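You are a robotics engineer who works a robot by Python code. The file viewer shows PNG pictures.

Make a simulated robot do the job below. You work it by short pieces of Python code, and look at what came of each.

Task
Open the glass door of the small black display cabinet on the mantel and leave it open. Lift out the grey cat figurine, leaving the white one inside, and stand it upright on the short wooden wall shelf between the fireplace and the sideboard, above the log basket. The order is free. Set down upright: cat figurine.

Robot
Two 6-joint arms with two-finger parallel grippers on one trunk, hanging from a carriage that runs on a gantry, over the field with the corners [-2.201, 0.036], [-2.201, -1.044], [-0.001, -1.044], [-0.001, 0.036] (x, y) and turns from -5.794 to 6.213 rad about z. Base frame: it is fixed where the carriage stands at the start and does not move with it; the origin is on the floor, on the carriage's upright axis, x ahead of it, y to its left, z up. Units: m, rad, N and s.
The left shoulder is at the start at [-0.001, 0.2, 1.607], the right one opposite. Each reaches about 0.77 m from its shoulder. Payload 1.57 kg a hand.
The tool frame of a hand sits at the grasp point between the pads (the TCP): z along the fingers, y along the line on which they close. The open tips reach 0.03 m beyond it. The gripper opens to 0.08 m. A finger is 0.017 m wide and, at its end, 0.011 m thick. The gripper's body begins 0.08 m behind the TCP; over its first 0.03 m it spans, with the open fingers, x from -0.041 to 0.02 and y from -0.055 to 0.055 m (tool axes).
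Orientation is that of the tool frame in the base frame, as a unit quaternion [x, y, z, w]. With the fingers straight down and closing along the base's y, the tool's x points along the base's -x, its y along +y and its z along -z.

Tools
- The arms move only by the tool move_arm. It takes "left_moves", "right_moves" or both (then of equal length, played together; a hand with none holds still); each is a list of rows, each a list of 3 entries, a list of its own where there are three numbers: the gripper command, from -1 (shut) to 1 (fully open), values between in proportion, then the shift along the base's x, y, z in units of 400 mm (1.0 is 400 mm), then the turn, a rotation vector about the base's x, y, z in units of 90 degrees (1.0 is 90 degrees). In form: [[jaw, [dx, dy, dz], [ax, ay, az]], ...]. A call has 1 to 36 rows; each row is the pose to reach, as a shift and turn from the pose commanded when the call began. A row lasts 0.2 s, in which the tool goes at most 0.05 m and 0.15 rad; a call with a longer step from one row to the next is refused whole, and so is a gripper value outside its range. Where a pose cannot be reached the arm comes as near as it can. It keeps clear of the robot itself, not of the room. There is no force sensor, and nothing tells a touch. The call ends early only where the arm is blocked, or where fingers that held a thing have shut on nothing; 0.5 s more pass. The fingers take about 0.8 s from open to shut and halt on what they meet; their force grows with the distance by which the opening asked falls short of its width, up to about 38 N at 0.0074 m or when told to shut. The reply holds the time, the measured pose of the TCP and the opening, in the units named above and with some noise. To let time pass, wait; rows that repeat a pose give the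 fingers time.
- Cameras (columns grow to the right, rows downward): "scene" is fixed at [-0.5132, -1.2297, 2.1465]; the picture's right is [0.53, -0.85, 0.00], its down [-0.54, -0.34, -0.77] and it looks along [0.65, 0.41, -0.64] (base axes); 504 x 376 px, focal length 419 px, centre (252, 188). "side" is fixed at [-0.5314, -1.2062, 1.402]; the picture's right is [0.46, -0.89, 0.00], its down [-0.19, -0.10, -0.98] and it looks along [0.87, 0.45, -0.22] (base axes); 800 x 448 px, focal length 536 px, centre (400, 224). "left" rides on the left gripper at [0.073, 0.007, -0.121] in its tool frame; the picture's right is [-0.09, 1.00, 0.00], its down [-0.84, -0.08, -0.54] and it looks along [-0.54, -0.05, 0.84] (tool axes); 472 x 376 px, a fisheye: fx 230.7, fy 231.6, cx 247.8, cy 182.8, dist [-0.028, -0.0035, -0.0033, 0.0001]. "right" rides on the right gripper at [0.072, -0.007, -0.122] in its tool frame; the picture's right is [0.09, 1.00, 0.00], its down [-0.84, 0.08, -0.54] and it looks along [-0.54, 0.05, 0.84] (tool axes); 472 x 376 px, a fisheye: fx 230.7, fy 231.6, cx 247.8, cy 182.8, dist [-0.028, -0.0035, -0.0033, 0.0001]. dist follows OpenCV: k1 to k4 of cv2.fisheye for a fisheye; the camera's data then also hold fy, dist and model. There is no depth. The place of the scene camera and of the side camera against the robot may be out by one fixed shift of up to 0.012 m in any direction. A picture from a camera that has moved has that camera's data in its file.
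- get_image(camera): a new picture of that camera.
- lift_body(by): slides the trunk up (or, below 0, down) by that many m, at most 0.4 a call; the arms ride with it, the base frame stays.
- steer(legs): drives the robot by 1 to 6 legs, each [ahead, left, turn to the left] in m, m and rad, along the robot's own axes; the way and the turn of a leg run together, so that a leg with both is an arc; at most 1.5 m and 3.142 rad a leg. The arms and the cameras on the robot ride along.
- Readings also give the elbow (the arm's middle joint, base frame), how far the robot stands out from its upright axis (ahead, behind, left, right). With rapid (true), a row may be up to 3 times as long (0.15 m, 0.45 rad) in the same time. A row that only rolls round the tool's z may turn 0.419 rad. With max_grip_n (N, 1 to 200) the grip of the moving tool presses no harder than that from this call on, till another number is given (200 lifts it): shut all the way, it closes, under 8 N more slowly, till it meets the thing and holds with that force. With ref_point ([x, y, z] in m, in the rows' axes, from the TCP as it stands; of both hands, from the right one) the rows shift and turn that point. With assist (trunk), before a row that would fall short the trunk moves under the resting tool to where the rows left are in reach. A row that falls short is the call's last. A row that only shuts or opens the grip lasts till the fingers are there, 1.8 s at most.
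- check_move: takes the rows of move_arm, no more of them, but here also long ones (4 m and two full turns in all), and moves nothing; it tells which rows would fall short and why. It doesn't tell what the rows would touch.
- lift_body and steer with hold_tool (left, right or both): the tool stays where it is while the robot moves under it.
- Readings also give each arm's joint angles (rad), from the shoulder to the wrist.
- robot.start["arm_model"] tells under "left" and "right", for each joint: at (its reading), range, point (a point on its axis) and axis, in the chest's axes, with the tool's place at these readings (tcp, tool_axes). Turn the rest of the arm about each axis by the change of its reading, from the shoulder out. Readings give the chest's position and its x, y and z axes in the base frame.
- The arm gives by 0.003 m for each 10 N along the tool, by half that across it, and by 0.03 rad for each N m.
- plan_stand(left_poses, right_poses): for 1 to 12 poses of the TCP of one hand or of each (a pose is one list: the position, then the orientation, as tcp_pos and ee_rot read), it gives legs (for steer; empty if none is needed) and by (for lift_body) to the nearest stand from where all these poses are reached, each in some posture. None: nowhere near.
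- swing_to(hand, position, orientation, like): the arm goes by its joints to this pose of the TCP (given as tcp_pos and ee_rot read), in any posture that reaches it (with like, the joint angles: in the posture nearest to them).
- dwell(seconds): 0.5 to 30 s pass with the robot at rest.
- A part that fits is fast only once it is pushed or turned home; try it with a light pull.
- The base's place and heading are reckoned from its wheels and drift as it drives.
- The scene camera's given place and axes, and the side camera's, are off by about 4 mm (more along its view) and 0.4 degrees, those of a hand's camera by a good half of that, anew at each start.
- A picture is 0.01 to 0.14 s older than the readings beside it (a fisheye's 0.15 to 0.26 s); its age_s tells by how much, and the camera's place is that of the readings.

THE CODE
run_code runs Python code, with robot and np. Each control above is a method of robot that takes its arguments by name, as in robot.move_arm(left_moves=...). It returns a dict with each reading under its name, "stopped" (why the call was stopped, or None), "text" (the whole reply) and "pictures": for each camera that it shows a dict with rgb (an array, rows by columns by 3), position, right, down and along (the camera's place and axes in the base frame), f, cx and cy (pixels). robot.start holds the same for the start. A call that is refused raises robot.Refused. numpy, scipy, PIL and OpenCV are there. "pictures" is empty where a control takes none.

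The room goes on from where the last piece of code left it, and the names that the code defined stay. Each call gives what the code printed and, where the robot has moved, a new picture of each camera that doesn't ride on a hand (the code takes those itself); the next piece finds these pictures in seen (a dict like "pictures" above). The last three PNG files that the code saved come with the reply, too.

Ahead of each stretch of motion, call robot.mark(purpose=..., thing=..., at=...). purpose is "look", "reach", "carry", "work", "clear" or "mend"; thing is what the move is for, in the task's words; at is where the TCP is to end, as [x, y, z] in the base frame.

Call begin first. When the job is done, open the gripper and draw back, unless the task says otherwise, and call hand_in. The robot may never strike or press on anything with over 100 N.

Request:
begin()

```text
The code runs in /workdir/runs/start0.
time_s: 0.0
left_tcp_pos: [0.3213, 0.1998, 1.0073]
left_ee_rot: [0.0, 0.969, 0.001, 0.247]
left_opening: 0.0801
left_joint angles: [0.0, -0.119, 0.0, 1.41, 0.0, -0.792, 0.0]
left_elbow: [-0.0071, 0.1997, 1.3047]
right_tcp_pos: [0.3807, -0.109, 1.0085]
right_ee_rot: [0.0, 1.0, 0.0, 0.0]
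right_opening: 0.0799
right_joint angles: [-0.227, 0.73, 0.0, 0.182, 0.0, -0.909, 0.227]
right_elbow: [0.2197, -0.1474, 1.4058]
trunk travel left (down, up): [-0.607, 0.029]
robot x, y, heading: [0.0006, -0.0003, -0.0]
stands out: [0.427, 0.094, 0.263, 0.275]
chest position: [-0.0004, -0.0002, 1.6077]
chest axes: [[1.0, 0.0, 0.0], [0.0, 1.0, 0.0], [0.0, 0.0, 1.0]]
at 0 s; pictures: scene, side
```

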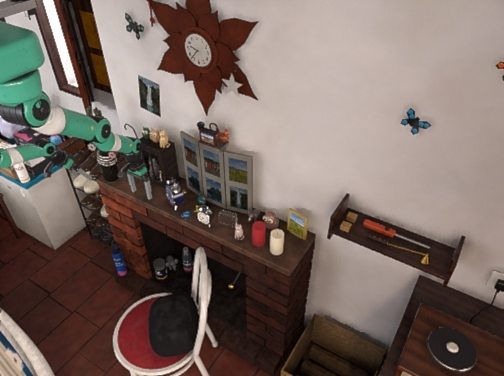

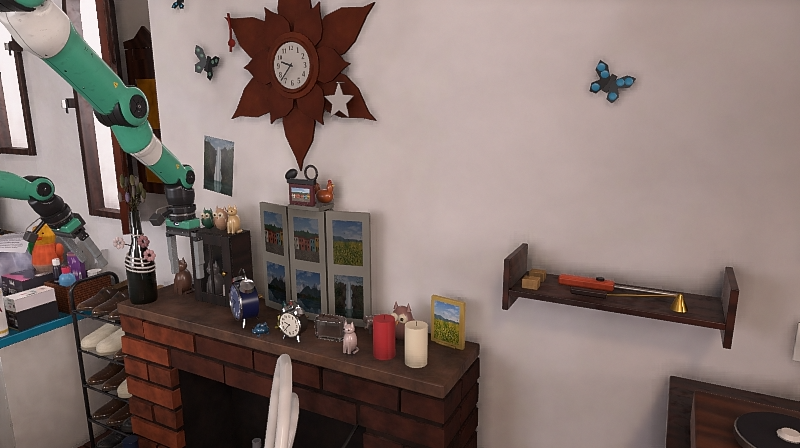

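```python
from PIL import Image
import cv2, json
print({k:v for k,v in robot.start.items() if k not in('pictures','text')})
def save(img,name,s=1,box=None):
    im=Image.fromarray(np.asarray(img).astype(np.uint8))
    if box: im=im.crop(box)
    if s!=1: im=im.resize((int(im.width*s),int(im.height*s)),Image.LANCZOS)
    im.save(name)
P={}
for c in ['scene','side','left','right']:
    r=robot.get_image(camera=c)
    P[c]=r['pictures'][c]
    print(c,{k:v for k,v in P[c].items() if k!='rgb'})
save(P['left']['rgb'],'l.png',2);save(P['right']['rgb'],'r.png',2)
save(P['side']['rgb'],'s.png',5,(110,170,310,350))
```

```text
{'stopped': None, 'time_s': 0.0, 'left_tcp_pos': [0.3213, 0.1998, 1.0073], 'left_ee_rot': [0.0, 0.969, 0.001, 0.247], 'left_opening': 0.0801, 'left_joint angles': [0.0, -0.119, 0.0, 1.41, 0.0, -0.792, 0.0], 'left_elbow': [-0.0071, 0.1997, 1.3047], 'right_tcp_pos': [0.3807, -0.109, 1.0085], 'right_ee_rot': [0.0, 1.0, 0.0, 0.0], 'right_opening': 0.0799, 'right_joint angles': [-0.227, 0.73, 0.0, 0.182, 0.0, -0.909, 0.227], 'right_elbow': [0.2197, -0.1474, 1.4058], 'trunk travel left (down, up)': [-0.607, 0.029], 'robot x, y, heading': [0.0006, -0.0003, -0.0], 'stands out': [0.427, 0.094, 0.263, 0.275], 'chest position': [-0.0004, -0.0002, 1.6077], 'chest axes': [[1.0, 0.0, 0.0], [0.0, 1.0, 0.0], [0.0, 0.0, 1.0]], 'arm_model': {'left': {'at': [0.0, -0.11798, 0.0, 1.4097, 0.0, -0.79168, 0.0], 'range': [[-1.8675, 1.8675], [-1.15192, 2.16421], [0.0, 0.0], [0.03491, 2.56563], [-2.86234, 2.86234], [-0.95993, 2.00713], [-3.00197, 3.00197]], 'point': [[0.0, 0.1996, 0.0952], [0.0, 0.1996, 0.0], [-0.0107, 0.1996, -0.0902], [-0.0025, 0.1996, -0.3047], [0.0606, 0.1996, -0.3576], [0.2143, 0.1996, -0.4016], [0.2479, 0.1996, -0.463]], 'axis': [[0.0, 0.0, 1.0], [0.0, -1.0, 0.0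], [0.0, 0.0, 0.0], [0.0, -1.0, 0.0], [-0.9613, 0.0, 0.2755], [0.0, -1.0, 0.0], [-0.4794, 0.0, 0.8776]], 'slides': [False, False, False, False, False, False, False], 'tcp': [0.3222, 0.1996, -0.5991], 'tool_axes': [[-0.8776, 0.0, -0.4794], [0.0, 1.0, 0.0], [0.4794, 0.0, -0.8776]]}, 'right': {'at': [-0.22742, 0.72937, 0.0, 0.18082, 0.0, -0.90914, 0.22759], 'range': [[-1.8675, 1.8675], [-1.15192, 2.16421], [0.0, 0.0], [0.03491, 2.56563], [-2.86234, 2.86234], [-0.95993, 2.00713], [-3.00197, 3.00197]], 'point': [[0.0, -0.1996, 0.0952], [0.0, -0.1996, 0.0], [0.059, -0.1859, -0.0677], [0.2209, -0.1484, -0.2035], [0.2588, -0.1397, -0.2761], [0.3818, -0.1112, -0.3742], [0.3819, -0.1112, -0.4442]], 'axis': [[0.0, 0.0, -1.0], [0.2255, -0.9742, 0.0], [0.0, 0.0, 0.0], [0.2255, -0.9742, 0.0], [0.7692, 0.1781, -0.6136], [0.2256, -0.9742, 0.0], [0.001, 0.0002, -1.0]], 'slides': [False, False, False, False, False, False, False], 'tcp': [0.382, -0.1111, -0.5992], 'tool_axes': [[-1.0, 0.0, -0.001], [0.0, 1.0, 0.0002], [0.001, 0.0002, -1.0]]}}}
scene {'position': array([-0.5132, -1.2297,  2.1465]), 'right': array([ 0.5321, -0.8467,  0.    ]), 'down': array([-0.5449, -0.3425, -0.7654]), 'along': array([ 0.648 ,  0.4073, -0.6436]), 'f': 419.0, 'cx': 252.0, 'cy': 188.0, 'age_s': 0.069}
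side {'position': array([-0.5314, -1.2062,  1.402 ]), 'right': array([ 0.4608, -0.8875,  0.    ]), 'down': array([-0.1917, -0.0995, -0.9764]), 'along': array([ 0.8665,  0.4499, -0.216 ]), 'f': 536.3, 'cx': 400.0, 'cy': 224.0, 'age_s': 0.058}
left {'position': array([0.1984, 0.2055, 1.08  ]), 'right': array([0.0817, 0.9956, 0.0448]), 'down': array([ 0.4744, -0.0783,  0.8768]), 'along': array([ 0.8765, -0.0504, -0.4787]), 'f': 230.7, 'cx': 247.8, 'cy': 182.8, 'fy': 231.6, 'dist': array([-0.028 , -0.0035, -0.0033,  0.0001]), 'model': 'fisheye', 'age_s': 0.199}
right {'position': array([ 0.3088, -0.1181,  1.1297]), 'right': array([-0.0914,  0.9958, -0.001 ]), 'down': array([0.8358, 0.0772, 0.5436]), 'along': array([ 0.5415,  0.0489, -0.8393]), 'f': 230.7, 'cx': 247.8, 'cy': 182.8, 'fy': 231.6, 'dist': array([-0.028 , -0.0035, -0.0033,  0.0001]), 'model': 'fisheye', 'age_s': 0.167}
at 0 s; pictures: l.png, r.png, s.png
```

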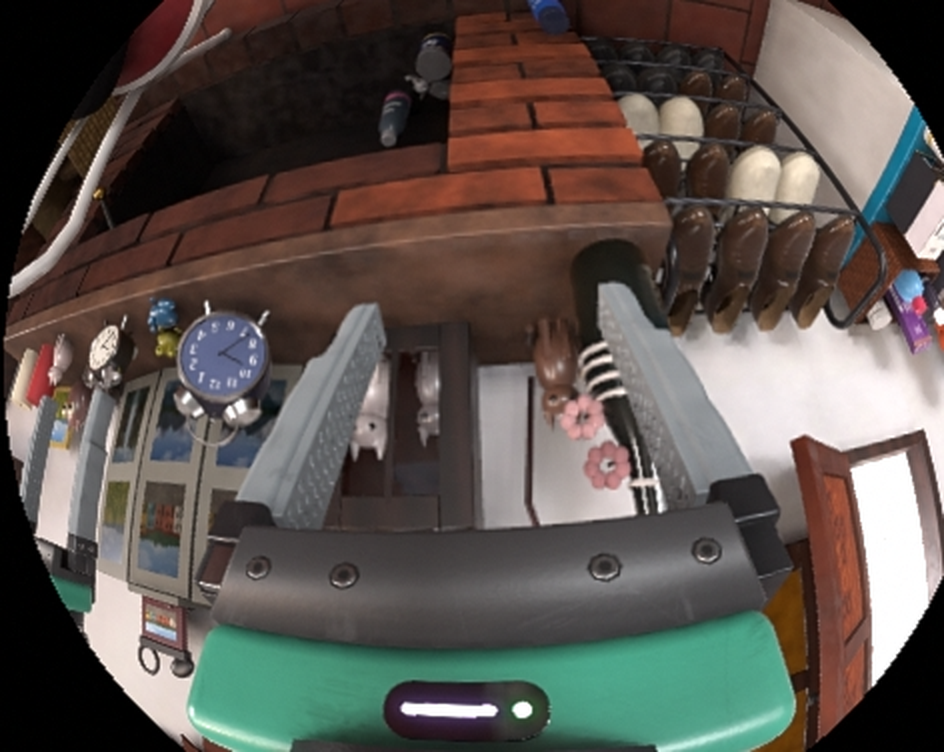

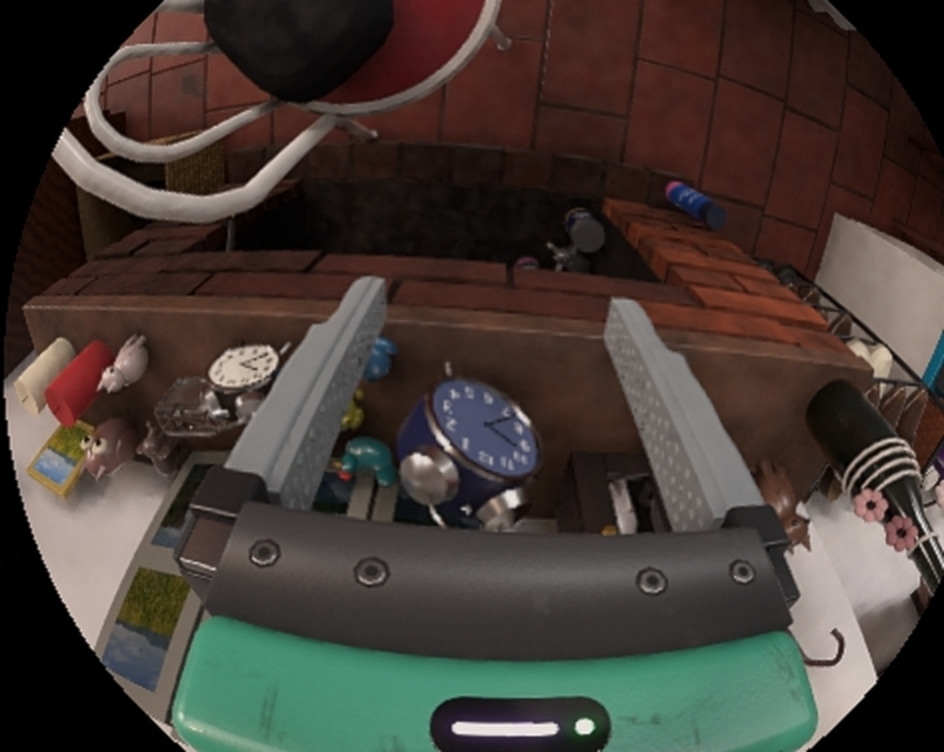

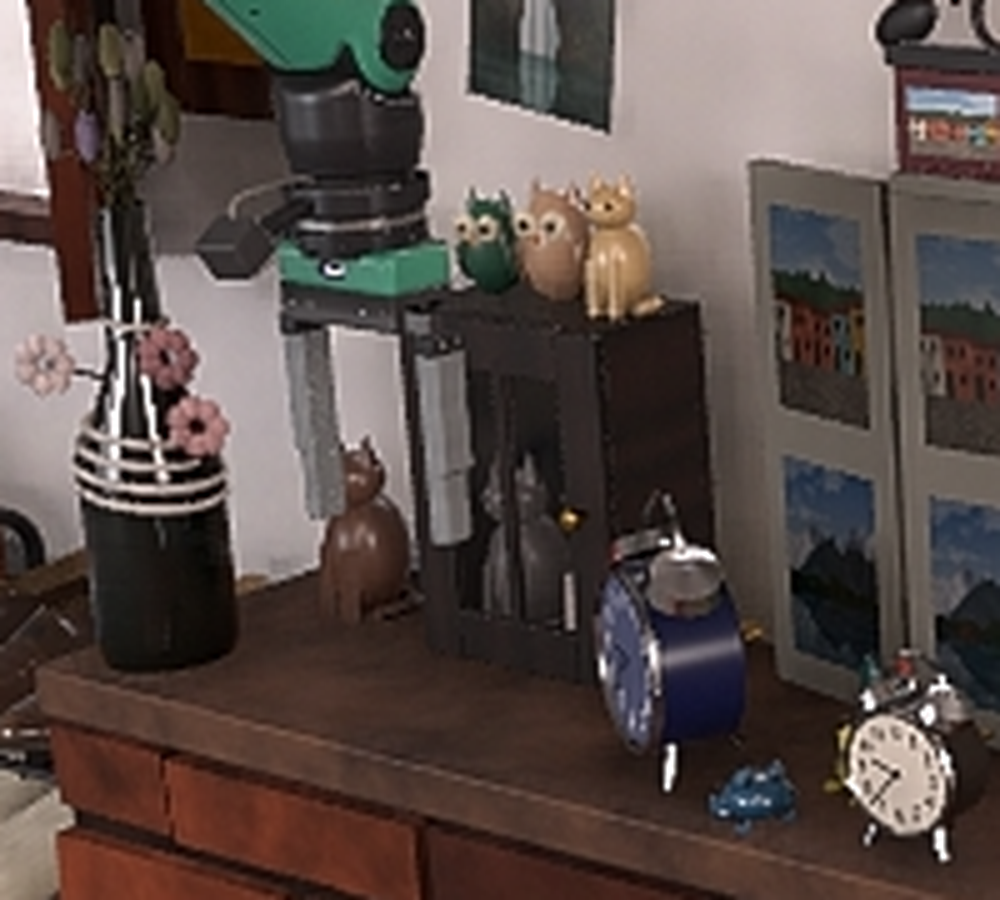

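```python
from scipy.spatial.transform import Rotation as R
def ray(c,u,v):
    if c.get('model')=='fisheye':
        x=(u-c['cx'])/c['f'];y=(v-c['cy'])/c['fy'];td=np.hypot(x,y);k=c['dist'];t=td
        for _ in range(20):
            t=t-(t*(1+k[0]*t**2+k[1]*t**4+k[2]*t**6+k[3]*t**8)-td)/(1+3*k[0]*t**2+5*k[1]*t**4+7*k[2]*t**6+9*k[3]*t**8)
        s=np.sin(t)/max(td,1e-9);d=[x*s,y*s,np.cos(t)]
    else: d=[(u-c['cx'])/c['f'],(v-c['cy'])/c['f'],1]
    w=d[0]*np.array(c['right'])+d[1]*np.array(c['down'])+d[2]*np.array(c['along'])
    return np.array(c['position']),w/np.linalg.norm(w)
def proj(c,p):
    p=np.asarray(p,float);d=p-np.array(c['position'])
    x=d@c['right'];y=d@c['down'];z=d@c['along']
    if c.get('model')=='fisheye':
        r=np.hypot(x,y);t=np.arctan2(r,z);k=c['dist'];td=t*(1+k[0]*t**2+k[1]*t**4+k[2]*t**6+k[3]*t**8)
        return np.stack([c['cx']+c['f']*td*x/np.maximum(r,1e-9),c['cy']+c['fy']*td*y/np.maximum(r,1e-9)],-1)
    return np.stack([c['cx']+c['f']*x/z,c['cy']+c['f']*y/z],-1)
def tri(obs):
    A=np.zeros((3,3));b=np.zeros(3)
    for c,u,v in obs:
        o,d=ray(c,u,v);M=np.eye(3)-np.outer(d,d);A+=M;b+=M@o
    p=np.linalg.solve(A,b)
    return p.round(4),[ (proj(c,p)-[u,v]).round(1) for c,u,v in obs]
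def onplane(c,u,v,ax,val):
    o,d=ray(c,u,v);return (o+d*(val-o[ax])/d[ax]).round(4)
def view(c,target,f=900,W=900,H=800,gamma=1):
    o=np.array(c['position']);a=np.array(target)-o;a/=np.linalg.norm(a)
    r=np.cross(a,[0,0,1]);r/=np.linalg.norm(r);d=np.cross(a,r)
    uu,vv=np.meshgrid(np.arange(W),np.arange(H))
    pts=o+a+((uu-W/2)/f)[...,None]*r+((vv-H/2)/f)[...,None]*d
    m=proj(c,pts).astype(np.float32)
    im=cv2.remap(np.asarray(c['rgb']).astype(np.uint8),m[...,0],m[...,1],cv2.INTER_CUBIC)
    if gamma!=1: im=(255*(im/255.)**gamma).astype(np.uint8)
    return dict(rgb=im,position=o,right=r,down=d,along=a,f=f,cx=W/2,cy=H/2)
def avg(cam,n=6):
    L=[robot.get_image(camera=cam)['pictures'][cam] for _ in range(n)]
    c=dict(L[-1]);c['rgb']=np.mean([l['rgb'] for l in L],0)
    for k in['position','right','down','along']: c[k]=np.mean([l[k] for l in L],0)
    return c
for c in P: P[c]=avg(c)
T=[0.55,0.1,0.95]
VL=view(P['left'],T,900,gamma=.7);VR=view(P['right'],T,800,gamma=.7);VS=view(P['side'],T,3500,gamma=.7)
save(VL['rgb'],'l.png');save(VR['rgb'],'r.png');save(VS['rgb'],'s.png')
```

```text
at 0 s; pictures: l.png, r.png, s.png
```

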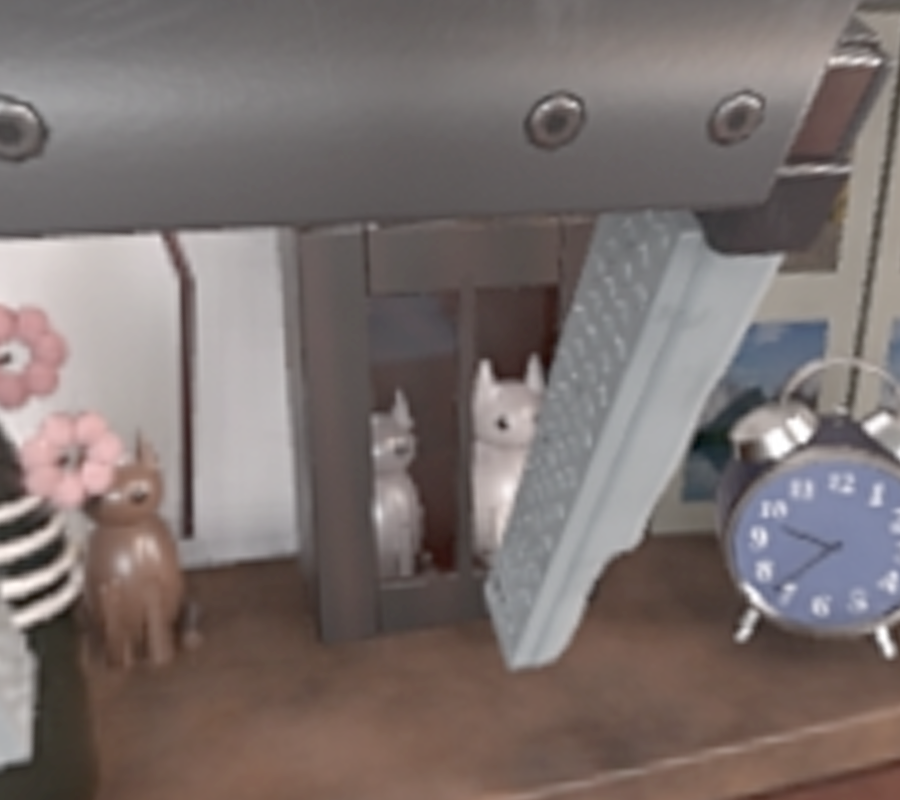

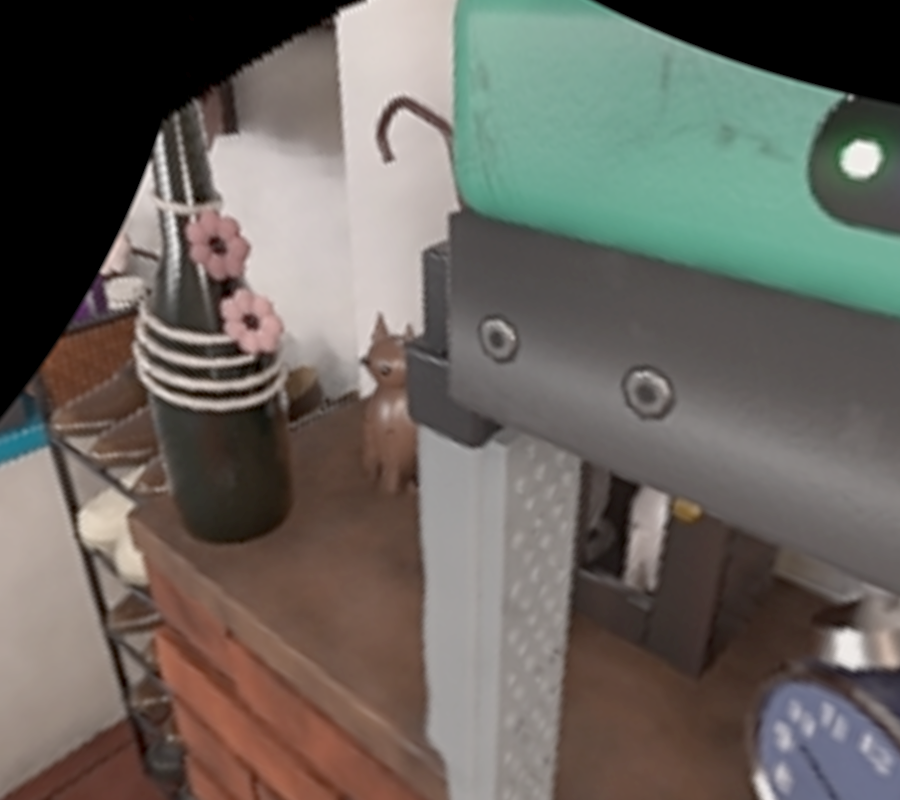

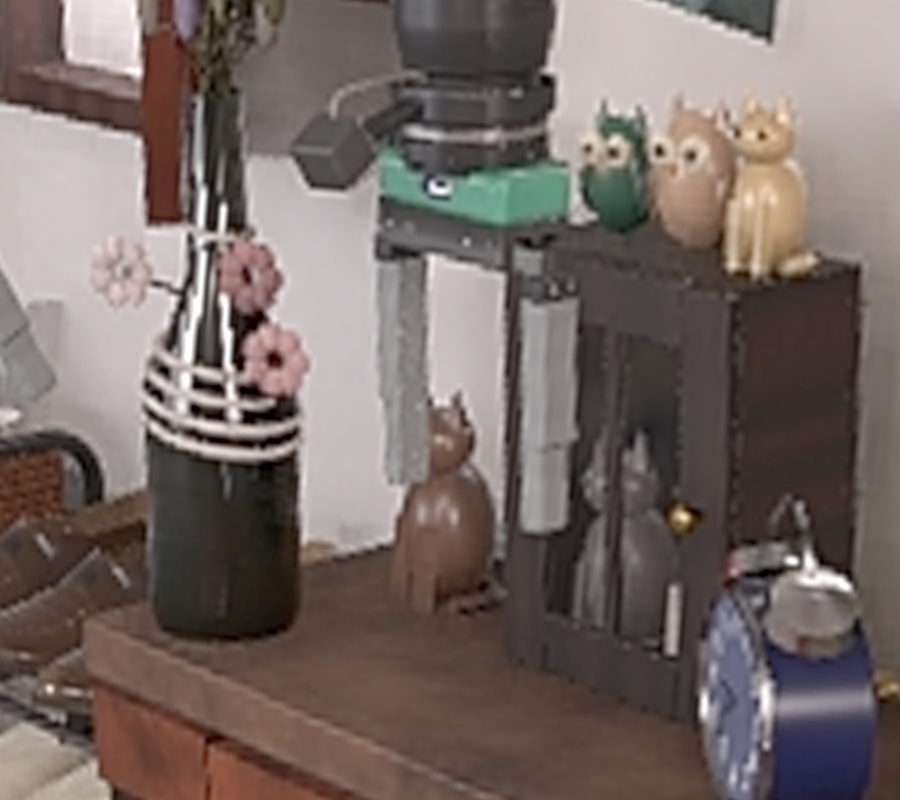

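```python
print('knob',tri([(VR,686,510),(VS,682,518)]))
print('door BL',tri([(VL,321,643),(VS,507,657)]))
print('flower',tri([(VL,72,457),(VS,275,361),(VR,252,321)]))
print('flower2',tri([(VL,12,357),(VS,250,277),(VR,217,245)]))
print('clock ctr',tri([(VL,838,546),(P['right'],486/2,424/2)]))
VC=view(P['scene'],T,4500,gamma=.7);save(VC['rgb'],'c.png')
save(P['side']['rgb'],'s.png',4,(490,220,750,360))
save(P['scene']['rgb'],'sc.png',6,(310,180,480,300))
```

```text
knob (array([0.6224, 0.008 , 0.8944]), [array([ 2.6, -2.6]), array([-2.6,  2.5])])
door BL (array([0.6322, 0.151 , 0.7823]), [array([0. , 0.2]), array([ 0.1, -0.2])])
flower (array([0.5527, 0.2543, 0.9416]), [array([-1.1, -1.3]), array([-5. , -3.9]), array([5.3, 4.3])])
flower2 (array([0.546 , 0.2681, 0.986 ]), [array([-0.2, -2.4]), array([-6.6, -3.5]), array([6.7, 4.6])])
clock ctr (array([ 0.5385, -0.1053,  0.8544]), [array([-2.5, -3.1]), array([-0.3, -1.2])])
at 0 s; pictures: c.png, s.png, sc.png
```

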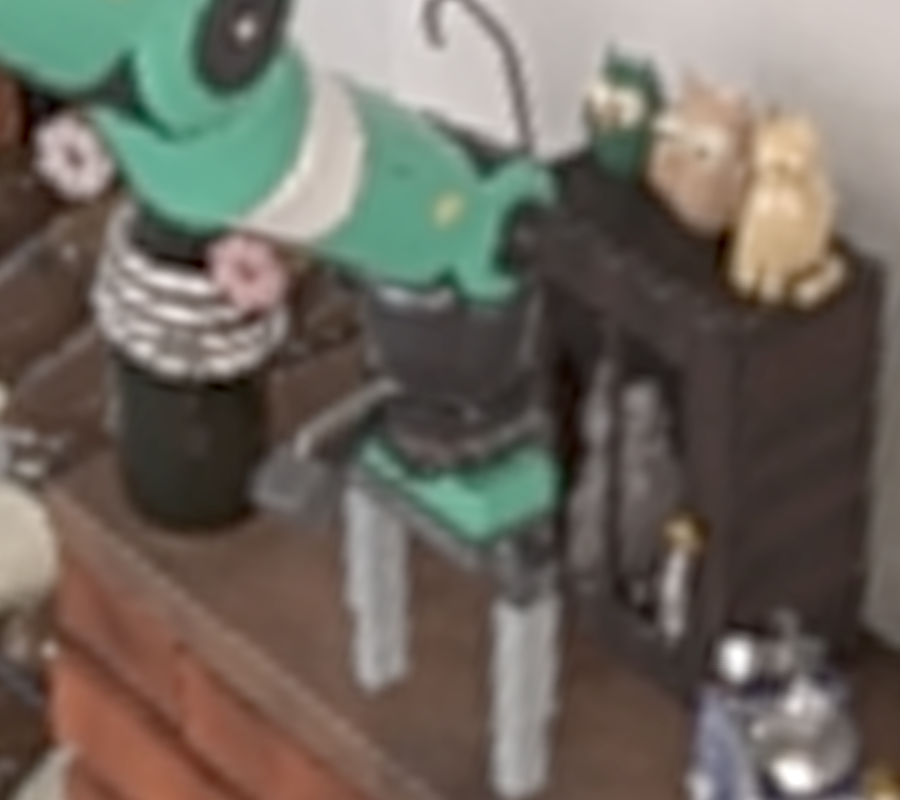

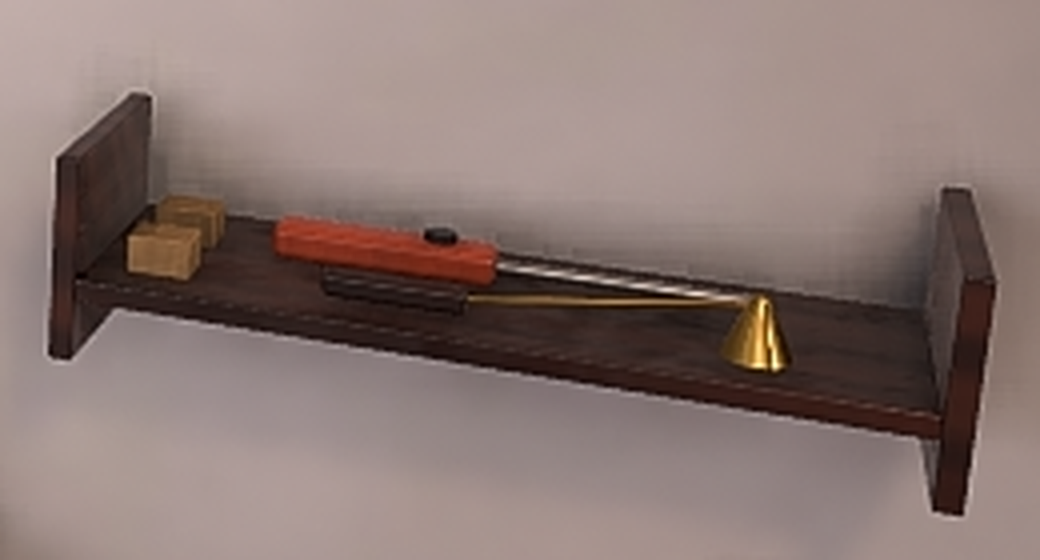

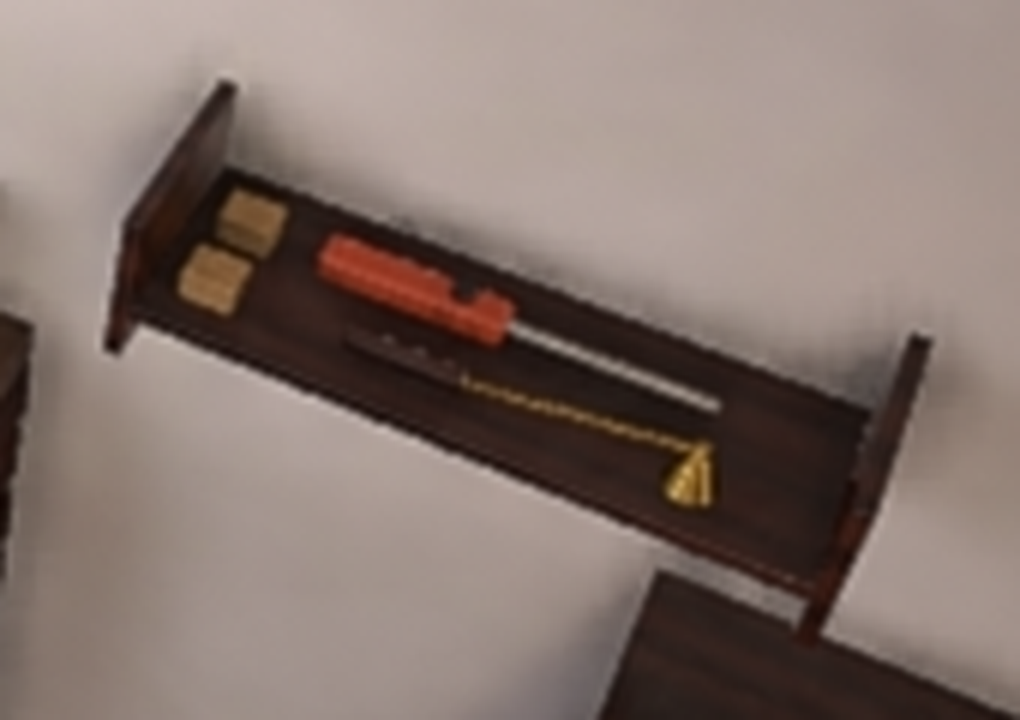

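```python
S=lambda x,y:(P['side'],490+x/4-.5,220+y/4-.5)
C=lambda x,y:(P['scene'],310+x/6-.5,180+y/6-.5)
for n,a,b in [('FL',(78,279),(134,310)),('FR',(941,418),(817,592)),('BR',(920,314),(868,412)),('BL',(148,205),(228,167)),('Lboard top back',(142,94),(228,83)),('Rboard top back',(956,188),(921,338)),('Rboard top front',(978,281),(856,516)),('Rboard bot front',(948,513),(806,640)),('snuf top',(762,297),(703,447)),('snuf bot',(757,365),(688,497)),('button',(441,233),(465,287))]:
    print(n,tri([S(*a),C(*b)]))
print('knob',tri([(VR,686,510),(VS,682,518),(VC,683,533)]))
print('cab top FR',tri([(VS,731,290),(VC,737,342)]))
print('cab top BR',tri([(VS,860,264),(VC,882,266)]))
print('mantel FL',tri([(VS,86,622),(VC,45,488),(VR,130,517)]))
for z in(.782,):
  print('door BR',onplane(VR,700,677,2,z),'cabBR back',onplane(VR,776,575,2,z))
  print('bottle',onplane(VR,235,541,2,z),onplane(VS,225,638,2,z))
  print('cab left back',onplane(VL,300,560,2,z),'edge',onplane(VL,540,797,2,z),onplane(VL,899,710,2,z))
for n,u,v in [('TL',301,228),('TL stile',366,225),('glass TL',369,295),('glass BL',379,580),('mull',466,290),('glass TR',557,287),('BL',321,643)]:
    print(n,onplane(VL,u,v,0,.632))
for x in(.66,.68,.70):
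  print(x,'grey ear',onplane(VL,400,390,0,x),'white ears',onplane(VL,485,360,0,x),onplane(VL,535,355,0,x))
print('clock handle',tri([(VL,835,360),(VS,790,497)]))
```

```text
FL (array([ 0.5842, -0.8979,  1.0032]), [array([-0.8, -0.1]), array([0.4, 0.1])])
FR (array([ 0.5877, -1.3124,  1.0006]), [array([-0.5, -0.1]), array([0.2, 0.1])])
BR (array([ 0.7425, -1.3091,  1.0013]), [array([-1.5, -0.3]), array([0.8, 0.4])])
BL (array([ 0.7414, -0.8966,  1.0021]), [array([-0.6, -0.1]), array([0.4, 0.1])])
Lboard top back (array([ 0.7408, -0.8877,  1.0723]), [array([-1.4, -0.1]), array([0.8, 0.2])])
Rboard top back (array([ 0.7402, -1.3176,  1.0731]), [array([-1.4, -0.2]), array([0.7, 0.4])])
Rboard top front (array([ 0.5842, -1.3162,  1.0708]), [array([-2.2, -0.4]), array([1.1, 0.6])])
Rboard bot front (array([ 0.5964, -1.3199,  0.9509]), [array([-1.3, -0.3]), array([0.6, 0.4])])
snuf top (array([ 0.6269, -1.2318,  1.035 ]), [array([-1.5, -0.3]), array([0.7, 0.4])])
snuf bot (array([ 0.6166, -1.2336,  1.0028]), [array([-1.1, -0.2]), array([0.5, 0.3])])
button (array([ 0.6906, -1.0722,  1.0256]), [array([-1.3, -0.2]), array([0.7, 0.3])])
knob (array([0.6175, 0.0065, 0.8965]), [array([ 1.4, -0.4]), array([-7.5,  0.9]), array([ 6.7, -0.3])])
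cab top FR (array([ 0.6186, -0.0239,  1.0189]), [array([-7.5, -0.5]), array([8.1, 0.8])])
cab top BR (array([ 0.7129, -0.0181,  1.0173]), [array([-8.4, -0.7]), array([9.2, 1.1])])
mantel FL (array([0.4967, 0.3615, 0.7767]), [array([-6.8, -0.2]), array([ 7.6, -3.7]), array([0. , 2.7])])
door BR [ 0.6335 -0.0107  0.782 ] cabBR back [ 0.7435 -0.008   0.782 ]
bottle [0.5299 0.2793 0.782 ] [0.534  0.2741 0.782 ]
cab left back [0.7297 0.1495 0.782 ] edge [0.4898 0.0766 0.782 ] [ 0.4923 -0.1184  0.782 ]
TL [0.632  0.1495 1.0141]
TL stile [0.632  0.118  1.0142]
glass TL [0.632  0.1176 0.9795]
glass BL [0.632  0.1168 0.8171]
mull [0.632  0.0668 0.9788]
glass TR [0.632  0.0162 0.9772]
BL [0.632  0.151  0.7826]
0.66 grey ear [0.66   0.096  0.9182] white ears [0.66   0.0463 0.9312] [0.66   0.016  0.9316]
0.68 grey ear [0.68   0.0913 0.9112] white ears [0.68   0.0394 0.9248] [0.68   0.0077 0.9252]
0.7 grey ear [0.7    0.0865 0.9042] white ears [0.7    0.0325 0.9184] [ 7.000e-01 -5.000e-04  9.187e-01]
clock handle (array([ 0.5728, -0.1171,  0.9435]), [array([-0.3, -2. ]), array([-0.6,  2.2])])
at 0 s; pictures: none, as the robot has not moved
```

```python
print('chair top',tri([(P['side'],284,356),(P['scene'],201,249)]))
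print('flower3',tri([(VS,122,272),(VC,76,157)]))
for n,a,z in [('blk front FR',(230,318),1.002),('blk front BR top',(252,262),1.024),('blk back FR',(266,261),1.002),('lighter L front',(318,277),1.002),('lighter L back',(337,236),1.022),('snuffer handle end',(345,338),1.01),('lighter tip',(720,407),1.012)]:
    print(n,onplane(*C(*a),2,z))
print('sideboard',tri([(P['side'],670,376),(P['scene'],419.5,275)]))
AM=robot.start['arm_model']
def fk(h,q,chest,hd):
    m=AM[h];Rm=np.eye(3);t=np.zeros(3);pts=[]
    for i in range(7):
        p=np.array(m['point'][i]);a=np.array(m['axis'][i],float)
        pts.append(Rm@p+t)
        if not a.any(): continue
        Ri=R.from_rotvec(a/np.linalg.norm(a)*(q[i]-m['at'][i])).as_matrix()
        t=t+Rm@(p-Ri@p);Rm=Rm@Ri
    H=R.from_euler('z',hd).as_matrix()
    return H@(Rm@np.array(m['tcp'])+t)+chest, H@Rm@np.array(m['tool_axes']).T, np.array(pts)@H.T+chest
from scipy.optimize import least_squares
IDX=[0,1,3,4,5,6]
def ik(h,p,Rt,chest,hd,q0):
    rg=np.array(AM[h]['range'])[IDX]
    def full(x):
        q=np.zeros(7);q[IDX]=x;return q
    def f(x):
        a,b,_=fk(h,full(x),chest,hd)
        return np.r_[a-p,0.2*R.from_matrix(b@Rt.as_matrix().T).as_rotvec()]
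    s=least_squares(f,np.clip(np.array(q0)[IDX],rg[:,0]+1e-4,rg[:,1]-1e-4),bounds=(rg[:,0],rg[:,1]))
    return full(s.x),np.linalg.norm(s.fun)
def ori(yaw,pitch,roll=0):
    # fingers along yaw, pitch below horizontal; roll 0 = camera underneath
    return R.from_euler('z',yaw,degrees=True)*R.from_euler('y',90+pitch,degrees=True)*R.from_euler('z',roll,degrees=True)
st=robot.start
print(fk('left',st['left_joint angles'],np.array(st['chest position']),0)[:2], ori(0,61.4).as_quat(), ori(0,15,90).as_matrix().round(2))
np.set_printoptions(suppress=True,precision=4,linewidth=160)
K=np.array([.62,.007,.895]);Hg=np.array([.637,.151,.895])
for zc in(1.2,1.25,1.3):
  for pitch in (15,25):
    print('zc',zc,pitch);q=st['left_joint angles'];ch=np.array([0,0,zc])
    for th,back in[(0,.1),(0,0),(25,0),(50,0),(75,0),(105,0),(105,.08)]:
        o=ori(-th*.33,pitch,90);k=Hg+R.from_euler('z',-th,degrees=True).apply(K-Hg)
        q,e=ik('left',k-o.apply([0,0,.023+back]),o,ch,0,q);print(th,back,q.round(2),round(e,4))
```

```text
chair top (array([ 0.3671, -0.4304,  0.831 ]), [array([-1.7,  0.1]), array([ 0.9, -0. ])])
flower3 (array([0.5133, 0.3411, 0.9789]), [array([-6.6, -0.2]), array([7.3, 0. ])])
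blk front FR [ 0.6107 -0.9498  1.002 ]
blk front BR top [ 0.6423 -0.9482  1.024 ]
blk back FR [ 0.6706 -0.95    1.002 ]
lighter L front [ 0.6746 -0.9836  1.002 ]
lighter L back [ 0.6954 -0.9848  1.022 ]
snuffer handle end [ 0.6246 -1.0185  1.01  ]
lighter tip [ 0.6881 -1.2295  1.012 ]
sideboard (array([ 0.7382, -1.2351,  0.803 ]), [array([-0.8, -0.2]), array([0.4, 0.2])])
(array([0.32121392, 0.1994    , 1.00833453]), array([[-0.8780981 ,  0.        ,  0.47848704],
       [ 0.        ,  1.        ,  0.        ],
       [-0.47848704,  0.        , -0.8780981 ]])) [0.         0.96901573 0.         0.24699901] [[-0.    0.26  0.97]
 [ 1.    0.    0.  ]
 [-0.    0.97 -0.26]]
zc 1.2 15
0 0.1 [-0.6   0.28  0.    1.72 -0.76 -0.9  -0.86] 0.0
0 0 [-0.47  0.56  0.    1.15 -0.87 -0.61 -0.67] 0.0
25 0 [-0.4   0.29  0.    1.6  -0.43 -0.63 -1.14] 0.0
50 0 [-0.21  0.09  0.    1.86  0.13 -0.65 -1.69] 0.0
75 0 [ 0.11  0.05  0.    1.92  0.73 -0.85 -2.26] 0.0
105 0 [ 0.36  0.15  0.    1.69  1.12 -0.96 -2.68] 0.0299
105 0.08 [ 0.49 -0.04  0.    1.94  1.16 -0.96 -2.68] 0.0602
zc 1.2 25
0 0.1 [-0.54  0.33  0.    1.75 -0.57 -0.96 -1.03] 0.0263
0 0 [-0.45  0.62  0.    1.2  -0.57 -0.82 -0.95] 0.0
25 0 [-0.39  0.36  0.    1.65 -0.28 -0.91 -1.29] 0.0
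50 0 [-0.21  0.18  0.    1.92  0.08 -0.96 -1.65] 0.0017
75 0 [ 0.06  0.09  0.    1.97  0.53 -0.96 -2.09] 0.0161
105 0 [ 0.31  0.15  0.    1.76  0.91 -0.96 -2.52] 0.0491
105 0.08 [ 0.43 -0.04  0.    2.03  0.94 -0.96 -2.52] 0.0792
zc 1.25 15
0 0.1 [-0.6   0.25  0.    1.55 -0.9  -0.77 -0.66] 0.0
0 0 [-0.47  0.59  0.    0.88 -1.2  -0.49 -0.28] 0.0
25 0 [-0.4   0.27  0.    1.4  -0.61 -0.45 -0.95] 0.0
50 0 [-0.21  0.07  0.    1.68  0.18 -0.45 -1.76] 0.0
75 0 [ 0.11  0.02  0.    1.74  0.88 -0.7  -2.48] 0.0
105 0 [ 0.38  0.17  0.    1.51  1.21 -0.96 -2.86] 0.0192
105 0.08 [ 0.51 -0.04  0.    1.78  1.21 -0.96 -2.84] 0.051
zc 1.25 25
0 0.1 [-0.56  0.32  0.    1.64 -0.61 -0.96 -0.95] 0.0073
0 0 [-0.45  0.62  0.    0.99 -0.71 -0.65 -0.76] 0.0
25 0 [-0.39  0.33  0.    1.49 -0.34 -0.73 -1.2 ] 0.0
50 0 [-0.21  0.14  0.    1.77  0.1  -0.77 -1.67] 0.0
75 0 [ 0.08  0.08  0.    1.84  0.59 -0.93 -2.19] 0.0
105 0 [ 0.33  0.17  0.    1.61  0.96 -0.96 -2.65] 0.034
105 0.08 [ 0.44 -0.04  0.    1.9   0.98 -0.96 -2.64] 0.0656
zc 1.3 15
0 0.1 [-0.6   0.25  0.    1.34 -1.11 -0.65 -0.39] 0.0
0 0 [-0.47  0.79  0.    0.25 -2.03 -0.5   0.64] 0.0031
25 0 [-0.4   0.3   0.    1.15 -1.04 -0.29 -0.48] 0.0
50 0 [-0.21  0.08  0.    1.45  0.33 -0.24 -1.92] 0.0
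75 0 [ 0.11  0.03  0.    1.51  1.13 -0.59 -2.78] 0.0
105 0 [ 0.4   0.2   0.    1.32  1.26 -0.96 -3.  ] 0.0125
105 0.08 [ 0.53 -0.01  0.    1.6   1.28 -0.96 -3.  ] 0.043
zc 1.3 25
0 0.1 [-0.56  0.31  0.    1.49 -0.69 -0.86 -0.82] 0.0
0 0 [-0.45  0.69  0.    0.64 -1.07 -0.47 -0.34] 0.0
25 0 [-0.39  0.33  0.    1.28 -0.45 -0.53 -1.07] 0.0
50 0 [-0.21  0.12  0.    1.58  0.13 -0.57 -1.71] 0.0
75 0 [ 0.08  0.06  0.    1.65  0.7  -0.77 -2.35] 0.0
105 0 [ 0.35  0.2   0.    1.41  1.04 -0.96 -2.82] 0.0192
105 0.08 [ 0.46 -0.02  0.    1.74  1.03 -0.96 -2.77] 0.0527
at 0 s; pictures: none, as the robot has not moved
```

```python
from scipy.spatial.transform import Slerp
def state(n=3):
    L=[robot.get_image(camera='left') for _ in range(n)]
    return L[-1]
r=robot.get_image(camera='left');print([k for k in r]);print(r['text'])
last=robot.start
def pose(h,r=None):
    r=r or last
    return np.array(r[h+'_tcp_pos']),R.from_quat(r[h+'_ee_rot'])
def rows_from(h,poses,jaws,base=None):
    p0,r0=base or pose(h)
    if np.isscalar(jaws): jaws=[jaws]*len(poses)
    return [[float(j),((np.array(p)-p0)/.4).tolist(),((o*r0.inv()).as_rotvec()/(np.pi/2)).tolist()] for (p,o),j in zip(poses,jaws)]
def ease(n):
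    t=np.arange(1,n+1)/n;return .5*t+.5*(3*t**2-2*t**3)
def line(a,b,n):
    sl=Slerp([0,1],R.concatenate([a[1],b[1]]))
    return [(np.array(a[0])+(np.array(b[0])-np.array(a[0]))*s,sl(min(s,1))) for s in ease(n)]
jaw=lambda w:w/.04-1
def rep(r):
    global last
    last=r
    print({k:v for k,v in r.items() if k not in('pictures','text','chest axes')})
for zc in(1.23,):
  for pitch in (12,):
    print('zc',zc,pitch);q=st['left_joint angles'];ch=np.array([0,0,zc])
    for th,back in[(0,.1),(0,0),(25,0),(50,0),(75,0),(103,0),(103,.06)]:
        o=ori(-th*.2,pitch,90);k=Hg+R.from_euler('z',-th,degrees=True).apply(K-Hg)
        q,e=ik('left',k-o.apply([0,0,.023+back]),o,ch,0,q);print(th,back,q.round(2),round(e,4))
for hd in(.5,.6,.7):
  q=st['right_joint angles']
  for p in([.48,.06,.9],[.56,.08,.86],[.66,.1,.85],[.69,.1,.85]):
    q,e=ik('right',np.array(p),ori(8,25),np.array([0,.03,1.23]),hd,q);print(hd,p,q.round(2),round(e,4))
LA=line(pose('left'),([.46,.06,1.305],ori(0,12,90)),18);RA=line(pose('right'),([.44,-.2,1.295],ori(-10,22)),18)
for h,A in(('left',LA),('right',RA)):
    q=st[h+'_joint angles']
    for p,o in A[::3]+[A[-1]]:
        q,e=ik(h,p,o,np.array(st['chest position']),0,q);print(h,q.round(2),round(e,4))
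lm=rows_from('left',LA,np.linspace(1,jaw(.04),18));rm=rows_from('right',RA,1)
print(robot.check_move(left_moves=lm,right_moves=rm)['text'])
```

```text
['stopped', 'text', 'taken', 'pictures']
taken
zc 1.23 12
0 0.1 [-0.6   0.24  0.    1.58 -0.95 -0.75 -0.63] 0.0
0 0 [-0.47  0.57  0.    0.95 -1.22 -0.49 -0.29] 0.0
25 0 [-0.44  0.28  0.    1.43 -0.8  -0.49 -0.76] 0.0
50 0 [-0.3   0.06  0.    1.72 -0.3  -0.44 -1.28] 0.0
75 0 [-0.03 -0.04  0.    1.83  0.5  -0.5  -2.07] 0.0
103 0 [ 0.3   0.05  0.    1.73  1.02 -0.78 -2.59] 0.0
103 0.06 [ 0.45 -0.08  0.    1.94  1.07 -0.94 -2.61] 0.0
0.5 [0.48, 0.06, 0.9] [-0.24 -0.05  0.    2.01 -0.66 -0.96  0.67] 0.011
0.5 [0.56, 0.08, 0.86] [-0.14  0.19  0.    1.59 -0.65 -0.81  0.71] 0.0
0.5 [0.66, 0.1, 0.85] [-0.04  0.56  0.    0.96 -0.75 -0.54  0.85] 0.0
0.5 [0.69, 0.1, 0.85] [-0.    0.72  0.    0.66 -0.91 -0.42  1.03] 0.0
0.6 [0.48, 0.06, 0.9] [-0.16 -0.12  0.    2.08 -0.67 -0.96  0.68] 0.0122
0.6 [0.56, 0.08, 0.86] [-0.05  0.13  0.    1.67 -0.64 -0.83  0.7 ] 0.0
0.6 [0.66, 0.1, 0.85] [ 0.06  0.47  0.    1.12 -0.68 -0.59  0.77] 0.0
0.6 [0.69, 0.1, 0.85] [ 0.1   0.59  0.    0.9  -0.74 -0.5   0.83] 0.0
0.7 [0.48, 0.06, 0.9] [-0.14  0.7   0.    0.03 -1.98 -0.96  2.4 ] 0.1862
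0.7 [0.56, 0.08, 0.86] [-0.09  0.74  0.    0.03 -1.96 -0.96  2.35] 0.112
0.7 [0.66, 0.1, 0.85] [ 0.1   0.89  0.    0.03 -1.94 -0.59  2.18] 0.055
0.7 [0.69, 0.1, 0.85] [ 0.17  0.93  0.    0.03 -1.93 -0.47  2.13] 0.0374
left [-0.04 -0.13  0.    1.44 -0.06 -0.8   0.03] 0.0
left [-0.22 -0.14  0.    1.59 -0.3  -0.86  0.12] 0.0
left [-0.39 -0.13  0.    1.7  -0.55 -0.94  0.08] 0.0
left [-0.51 -0.08  0.    1.77 -0.74 -0.96 -0.09] 0.0002
left [-0.55 -0.03  0.    1.82 -0.84 -0.9  -0.36] 0.0
left [-0.54  0.01  0.    1.85 -0.84 -0.8  -0.65] 0.0
left [-0.53  0.04  0.    1.87 -0.8  -0.75 -0.8 ] 0.0
right [-0.23  0.8   0.    0.03 -0.02 -0.82  0.25] 0.0067
right [-0.23  0.86  0.    0.03 -0.11 -0.84  0.33] 0.0445
right [-0.26  0.92  0.    0.03 -0.29 -0.87  0.54] 0.0909
right [-0.39  0.95  0.    0.03 -0.75 -0.93  1.07] 0.1337
right [-0.48  0.76  0.    0.03 -1.61 -0.96  2.01] 0.1575
right [-0.34  0.69  0.    0.03 -2.18 -0.96  2.49] 0.1673
right [-0.27  0.69  0.    0.03 -2.35 -0.96  2.61] 0.1711
right hand would fall short: row 1, 2, 3, 4, 5, 6, 7, 8, 9, 10, 11, 12, 13, 14, 15, 16, 17, 18 (row 1: joint 3 at its end (1 is at the shoulder); short by 0.007 m and 0.035 rad; another posture of the arm reaches the last pose; with assist the robot looks for a place from which the rows are in reach)
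at 0 s; pictures: scene, side
```

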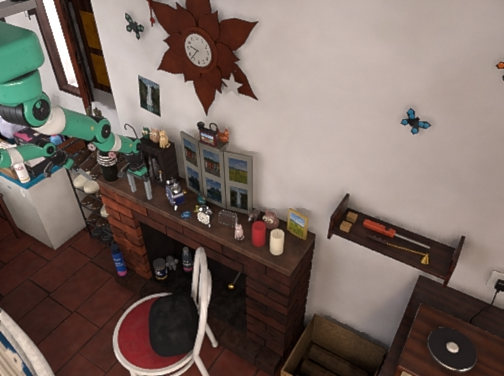

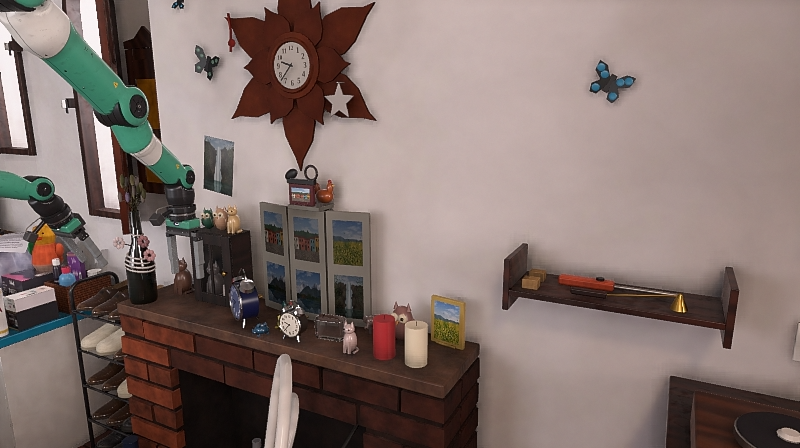

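```python
ch=np.array(st['chest position'])
RT=(np.array([.44,-.24,1.27]),ori(-14,20))
qR,e=ik('right',*RT,ch,0,[0,0,0,1.8,0,-.7,0]);print(qR,e)
q0=np.array(st['right_joint angles'])
for s in np.linspace(0,1,7): print(fk('right',q0+(qR-q0)*s,ch,0)[0])
print(R.from_euler('z',.55).apply(RT[0]))
```

```text
[-0.0461 -0.1032  0.      2.0015 -0.4134 -0.7341  0.4169] 7.774495224920157e-13
[ 0.3825 -0.1113  1.0089]
[ 0.4254 -0.127   1.0136]
[ 0.4572 -0.1463  1.0355]
[ 0.4759 -0.1684  1.0738]
[ 0.4799 -0.1922  1.1271]
[ 0.4681 -0.2166  1.1933]
[ 0.44 -0.24  1.27]
[0.5006 0.0254 1.27  ]
at 0 s; pictures: none, as the robot has not moved
```

```python
RT=(np.array([.42,-.2,1.27]),ori(-18,20))
qR,e=ik('right',*RT,ch,0,qR);print(qR,e)
robot.mark(purpose='reach',thing='grey cat figurine',at=[.42,-.2,.893])
rep(robot.swing_to(hand='right',position=RT[0].tolist(),orientation=RT[1].as_quat().tolist(),like=qR.tolist()))
robot.mark(purpose='reach',thing='knob of the glass door',at=[.46,.06,.925])
LA=line(pose('left'),([.46,.06,1.302],ori(0,12,90)),17)
rep(robot.move_arm(left_moves=rows_from('left',LA,np.linspace(1,jaw(.045),17))))
```

```text
[-0.2882 -0.1253  0.      2.0235 -0.7489 -0.8981  0.7562] 4.3559111953629836e-09
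{'stopped': None, 'time_s': 3.4, 'left_tcp_pos': [0.3213, 0.1997, 1.0073], 'left_ee_rot': [0.0, 0.969, 0.001, 0.247], 'left_opening': 0.0801, 'left_joint angles': [0.0, -0.119, 0.0, 1.41, 0.0, -0.792, 0.0], 'left_elbow': [-0.0071, 0.1997, 1.3047], 'right_tcp_pos': [0.4195, -0.2, 1.27], 'right_ee_rot': [0.128, 0.809, -0.091, 0.566], 'right_opening': 0.0799, 'right_joint angles': [-0.288, -0.122, 0.0, 2.021, -0.749, -0.899, 0.754], 'right_elbow': [-0.0033, -0.2005, 1.3055], 'trunk travel left (down, up)': [-0.607, 0.029], 'robot x, y, heading': [0.0006, -0.0003, -0.0], 'stands out': [0.466, 0.094, 0.263, 0.278], 'chest position': [-0.0004, -0.0002, 1.6076]}
{'stopped': None, 'time_s': 7.4, 'left_tcp_pos': [0.4592, 0.0599, 1.3037], 'left_ee_rot': [0.549, 0.552, 0.443, 0.444], 'left_opening': 0.0451, 'left_joint angles': [-0.525, 0.04, 0.0, 1.866, -0.798, -0.754, -0.803], 'left_elbow': [0.0406, 0.1773, 1.3038], 'right_tcp_pos': [0.4197, -0.1997, 1.27], 'right_ee_rot': [0.128, 0.809, -0.091, 0.566], 'right_opening': 0.0799, 'right_joint angles': [-0.288, -0.122, 0.0, 2.021, -0.75, -0.899, 0.754], 'right_elbow': [-0.0033, -0.2005, 1.3055], "left joints allow a turn about the tool's z of": [2.094, -3.665], 'trunk travel left (down, up)': [-0.607, 0.029], 'robot x, y, heading': [0.0006, -0.0003, -0.0], 'stands out': [0.497, 0.094, 0.286, 0.278], 'chest position': [-0.0004, -0.0002, 1.6076]}
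at 7 s; pictures: scene, side
```

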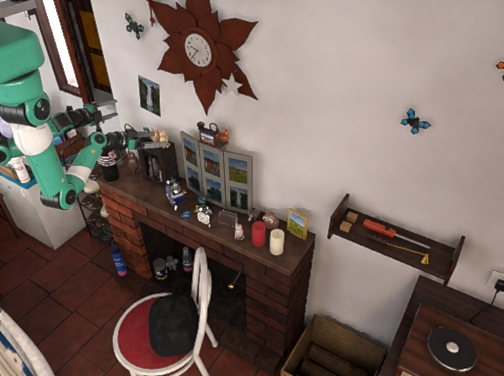

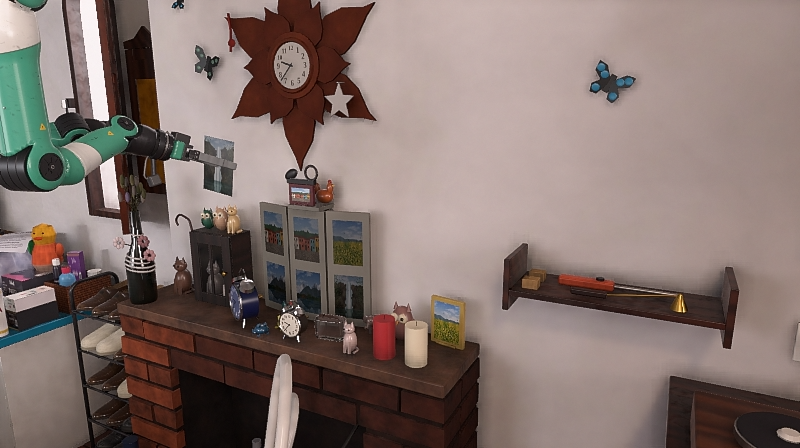

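```python
P1={c:avg(c) for c in P}
rep(robot.lift_body(by=-.378))
P2={c:avg(c) for c in P}
T=[.63,.07,.9]
VL1=view(P1['left'],T,1300,gamma=.7);VL2=view(P2['left'],T,850,gamma=.7);VR2=view(P2['right'],T,1100,gamma=.7)
save(VL1['rgb'],'a.png');save(VL2['rgb'],'b.png');save(VR2['rgb'],'c.png')
```

```text
{'stopped': None, 'time_s': 12.7, 'left_tcp_pos': [0.4597, 0.0588, 0.9273], 'left_ee_rot': [0.549, 0.551, 0.444, 0.445], 'left_opening': 0.0451, 'left_joint angles': [-0.527, 0.04, 0.0, 1.864, -0.801, -0.756, -0.799], 'left_elbow': [0.0366, 0.1746, 0.9319], 'right_tcp_pos': [0.4199, -0.2001, 0.8933], 'right_ee_rot': [0.128, 0.809, -0.091, 0.567], 'right_opening': 0.0799, 'right_joint angles': [-0.288, -0.122, 0.0, 2.021, -0.75, -0.899, 0.754], 'right_elbow': [-0.0064, -0.2004, 0.9255], 'trunk travel left (down, up)': [-0.229, 0.407], 'robot x, y, heading': [0.0006, -0.0003, -0.0], 'stands out': [0.497, 0.094, 0.286, 0.278], 'chest position': [-0.0004, 0.0008, 1.2293]}
at 13 s; pictures: scene, side, a.png, b.png, c.png
```

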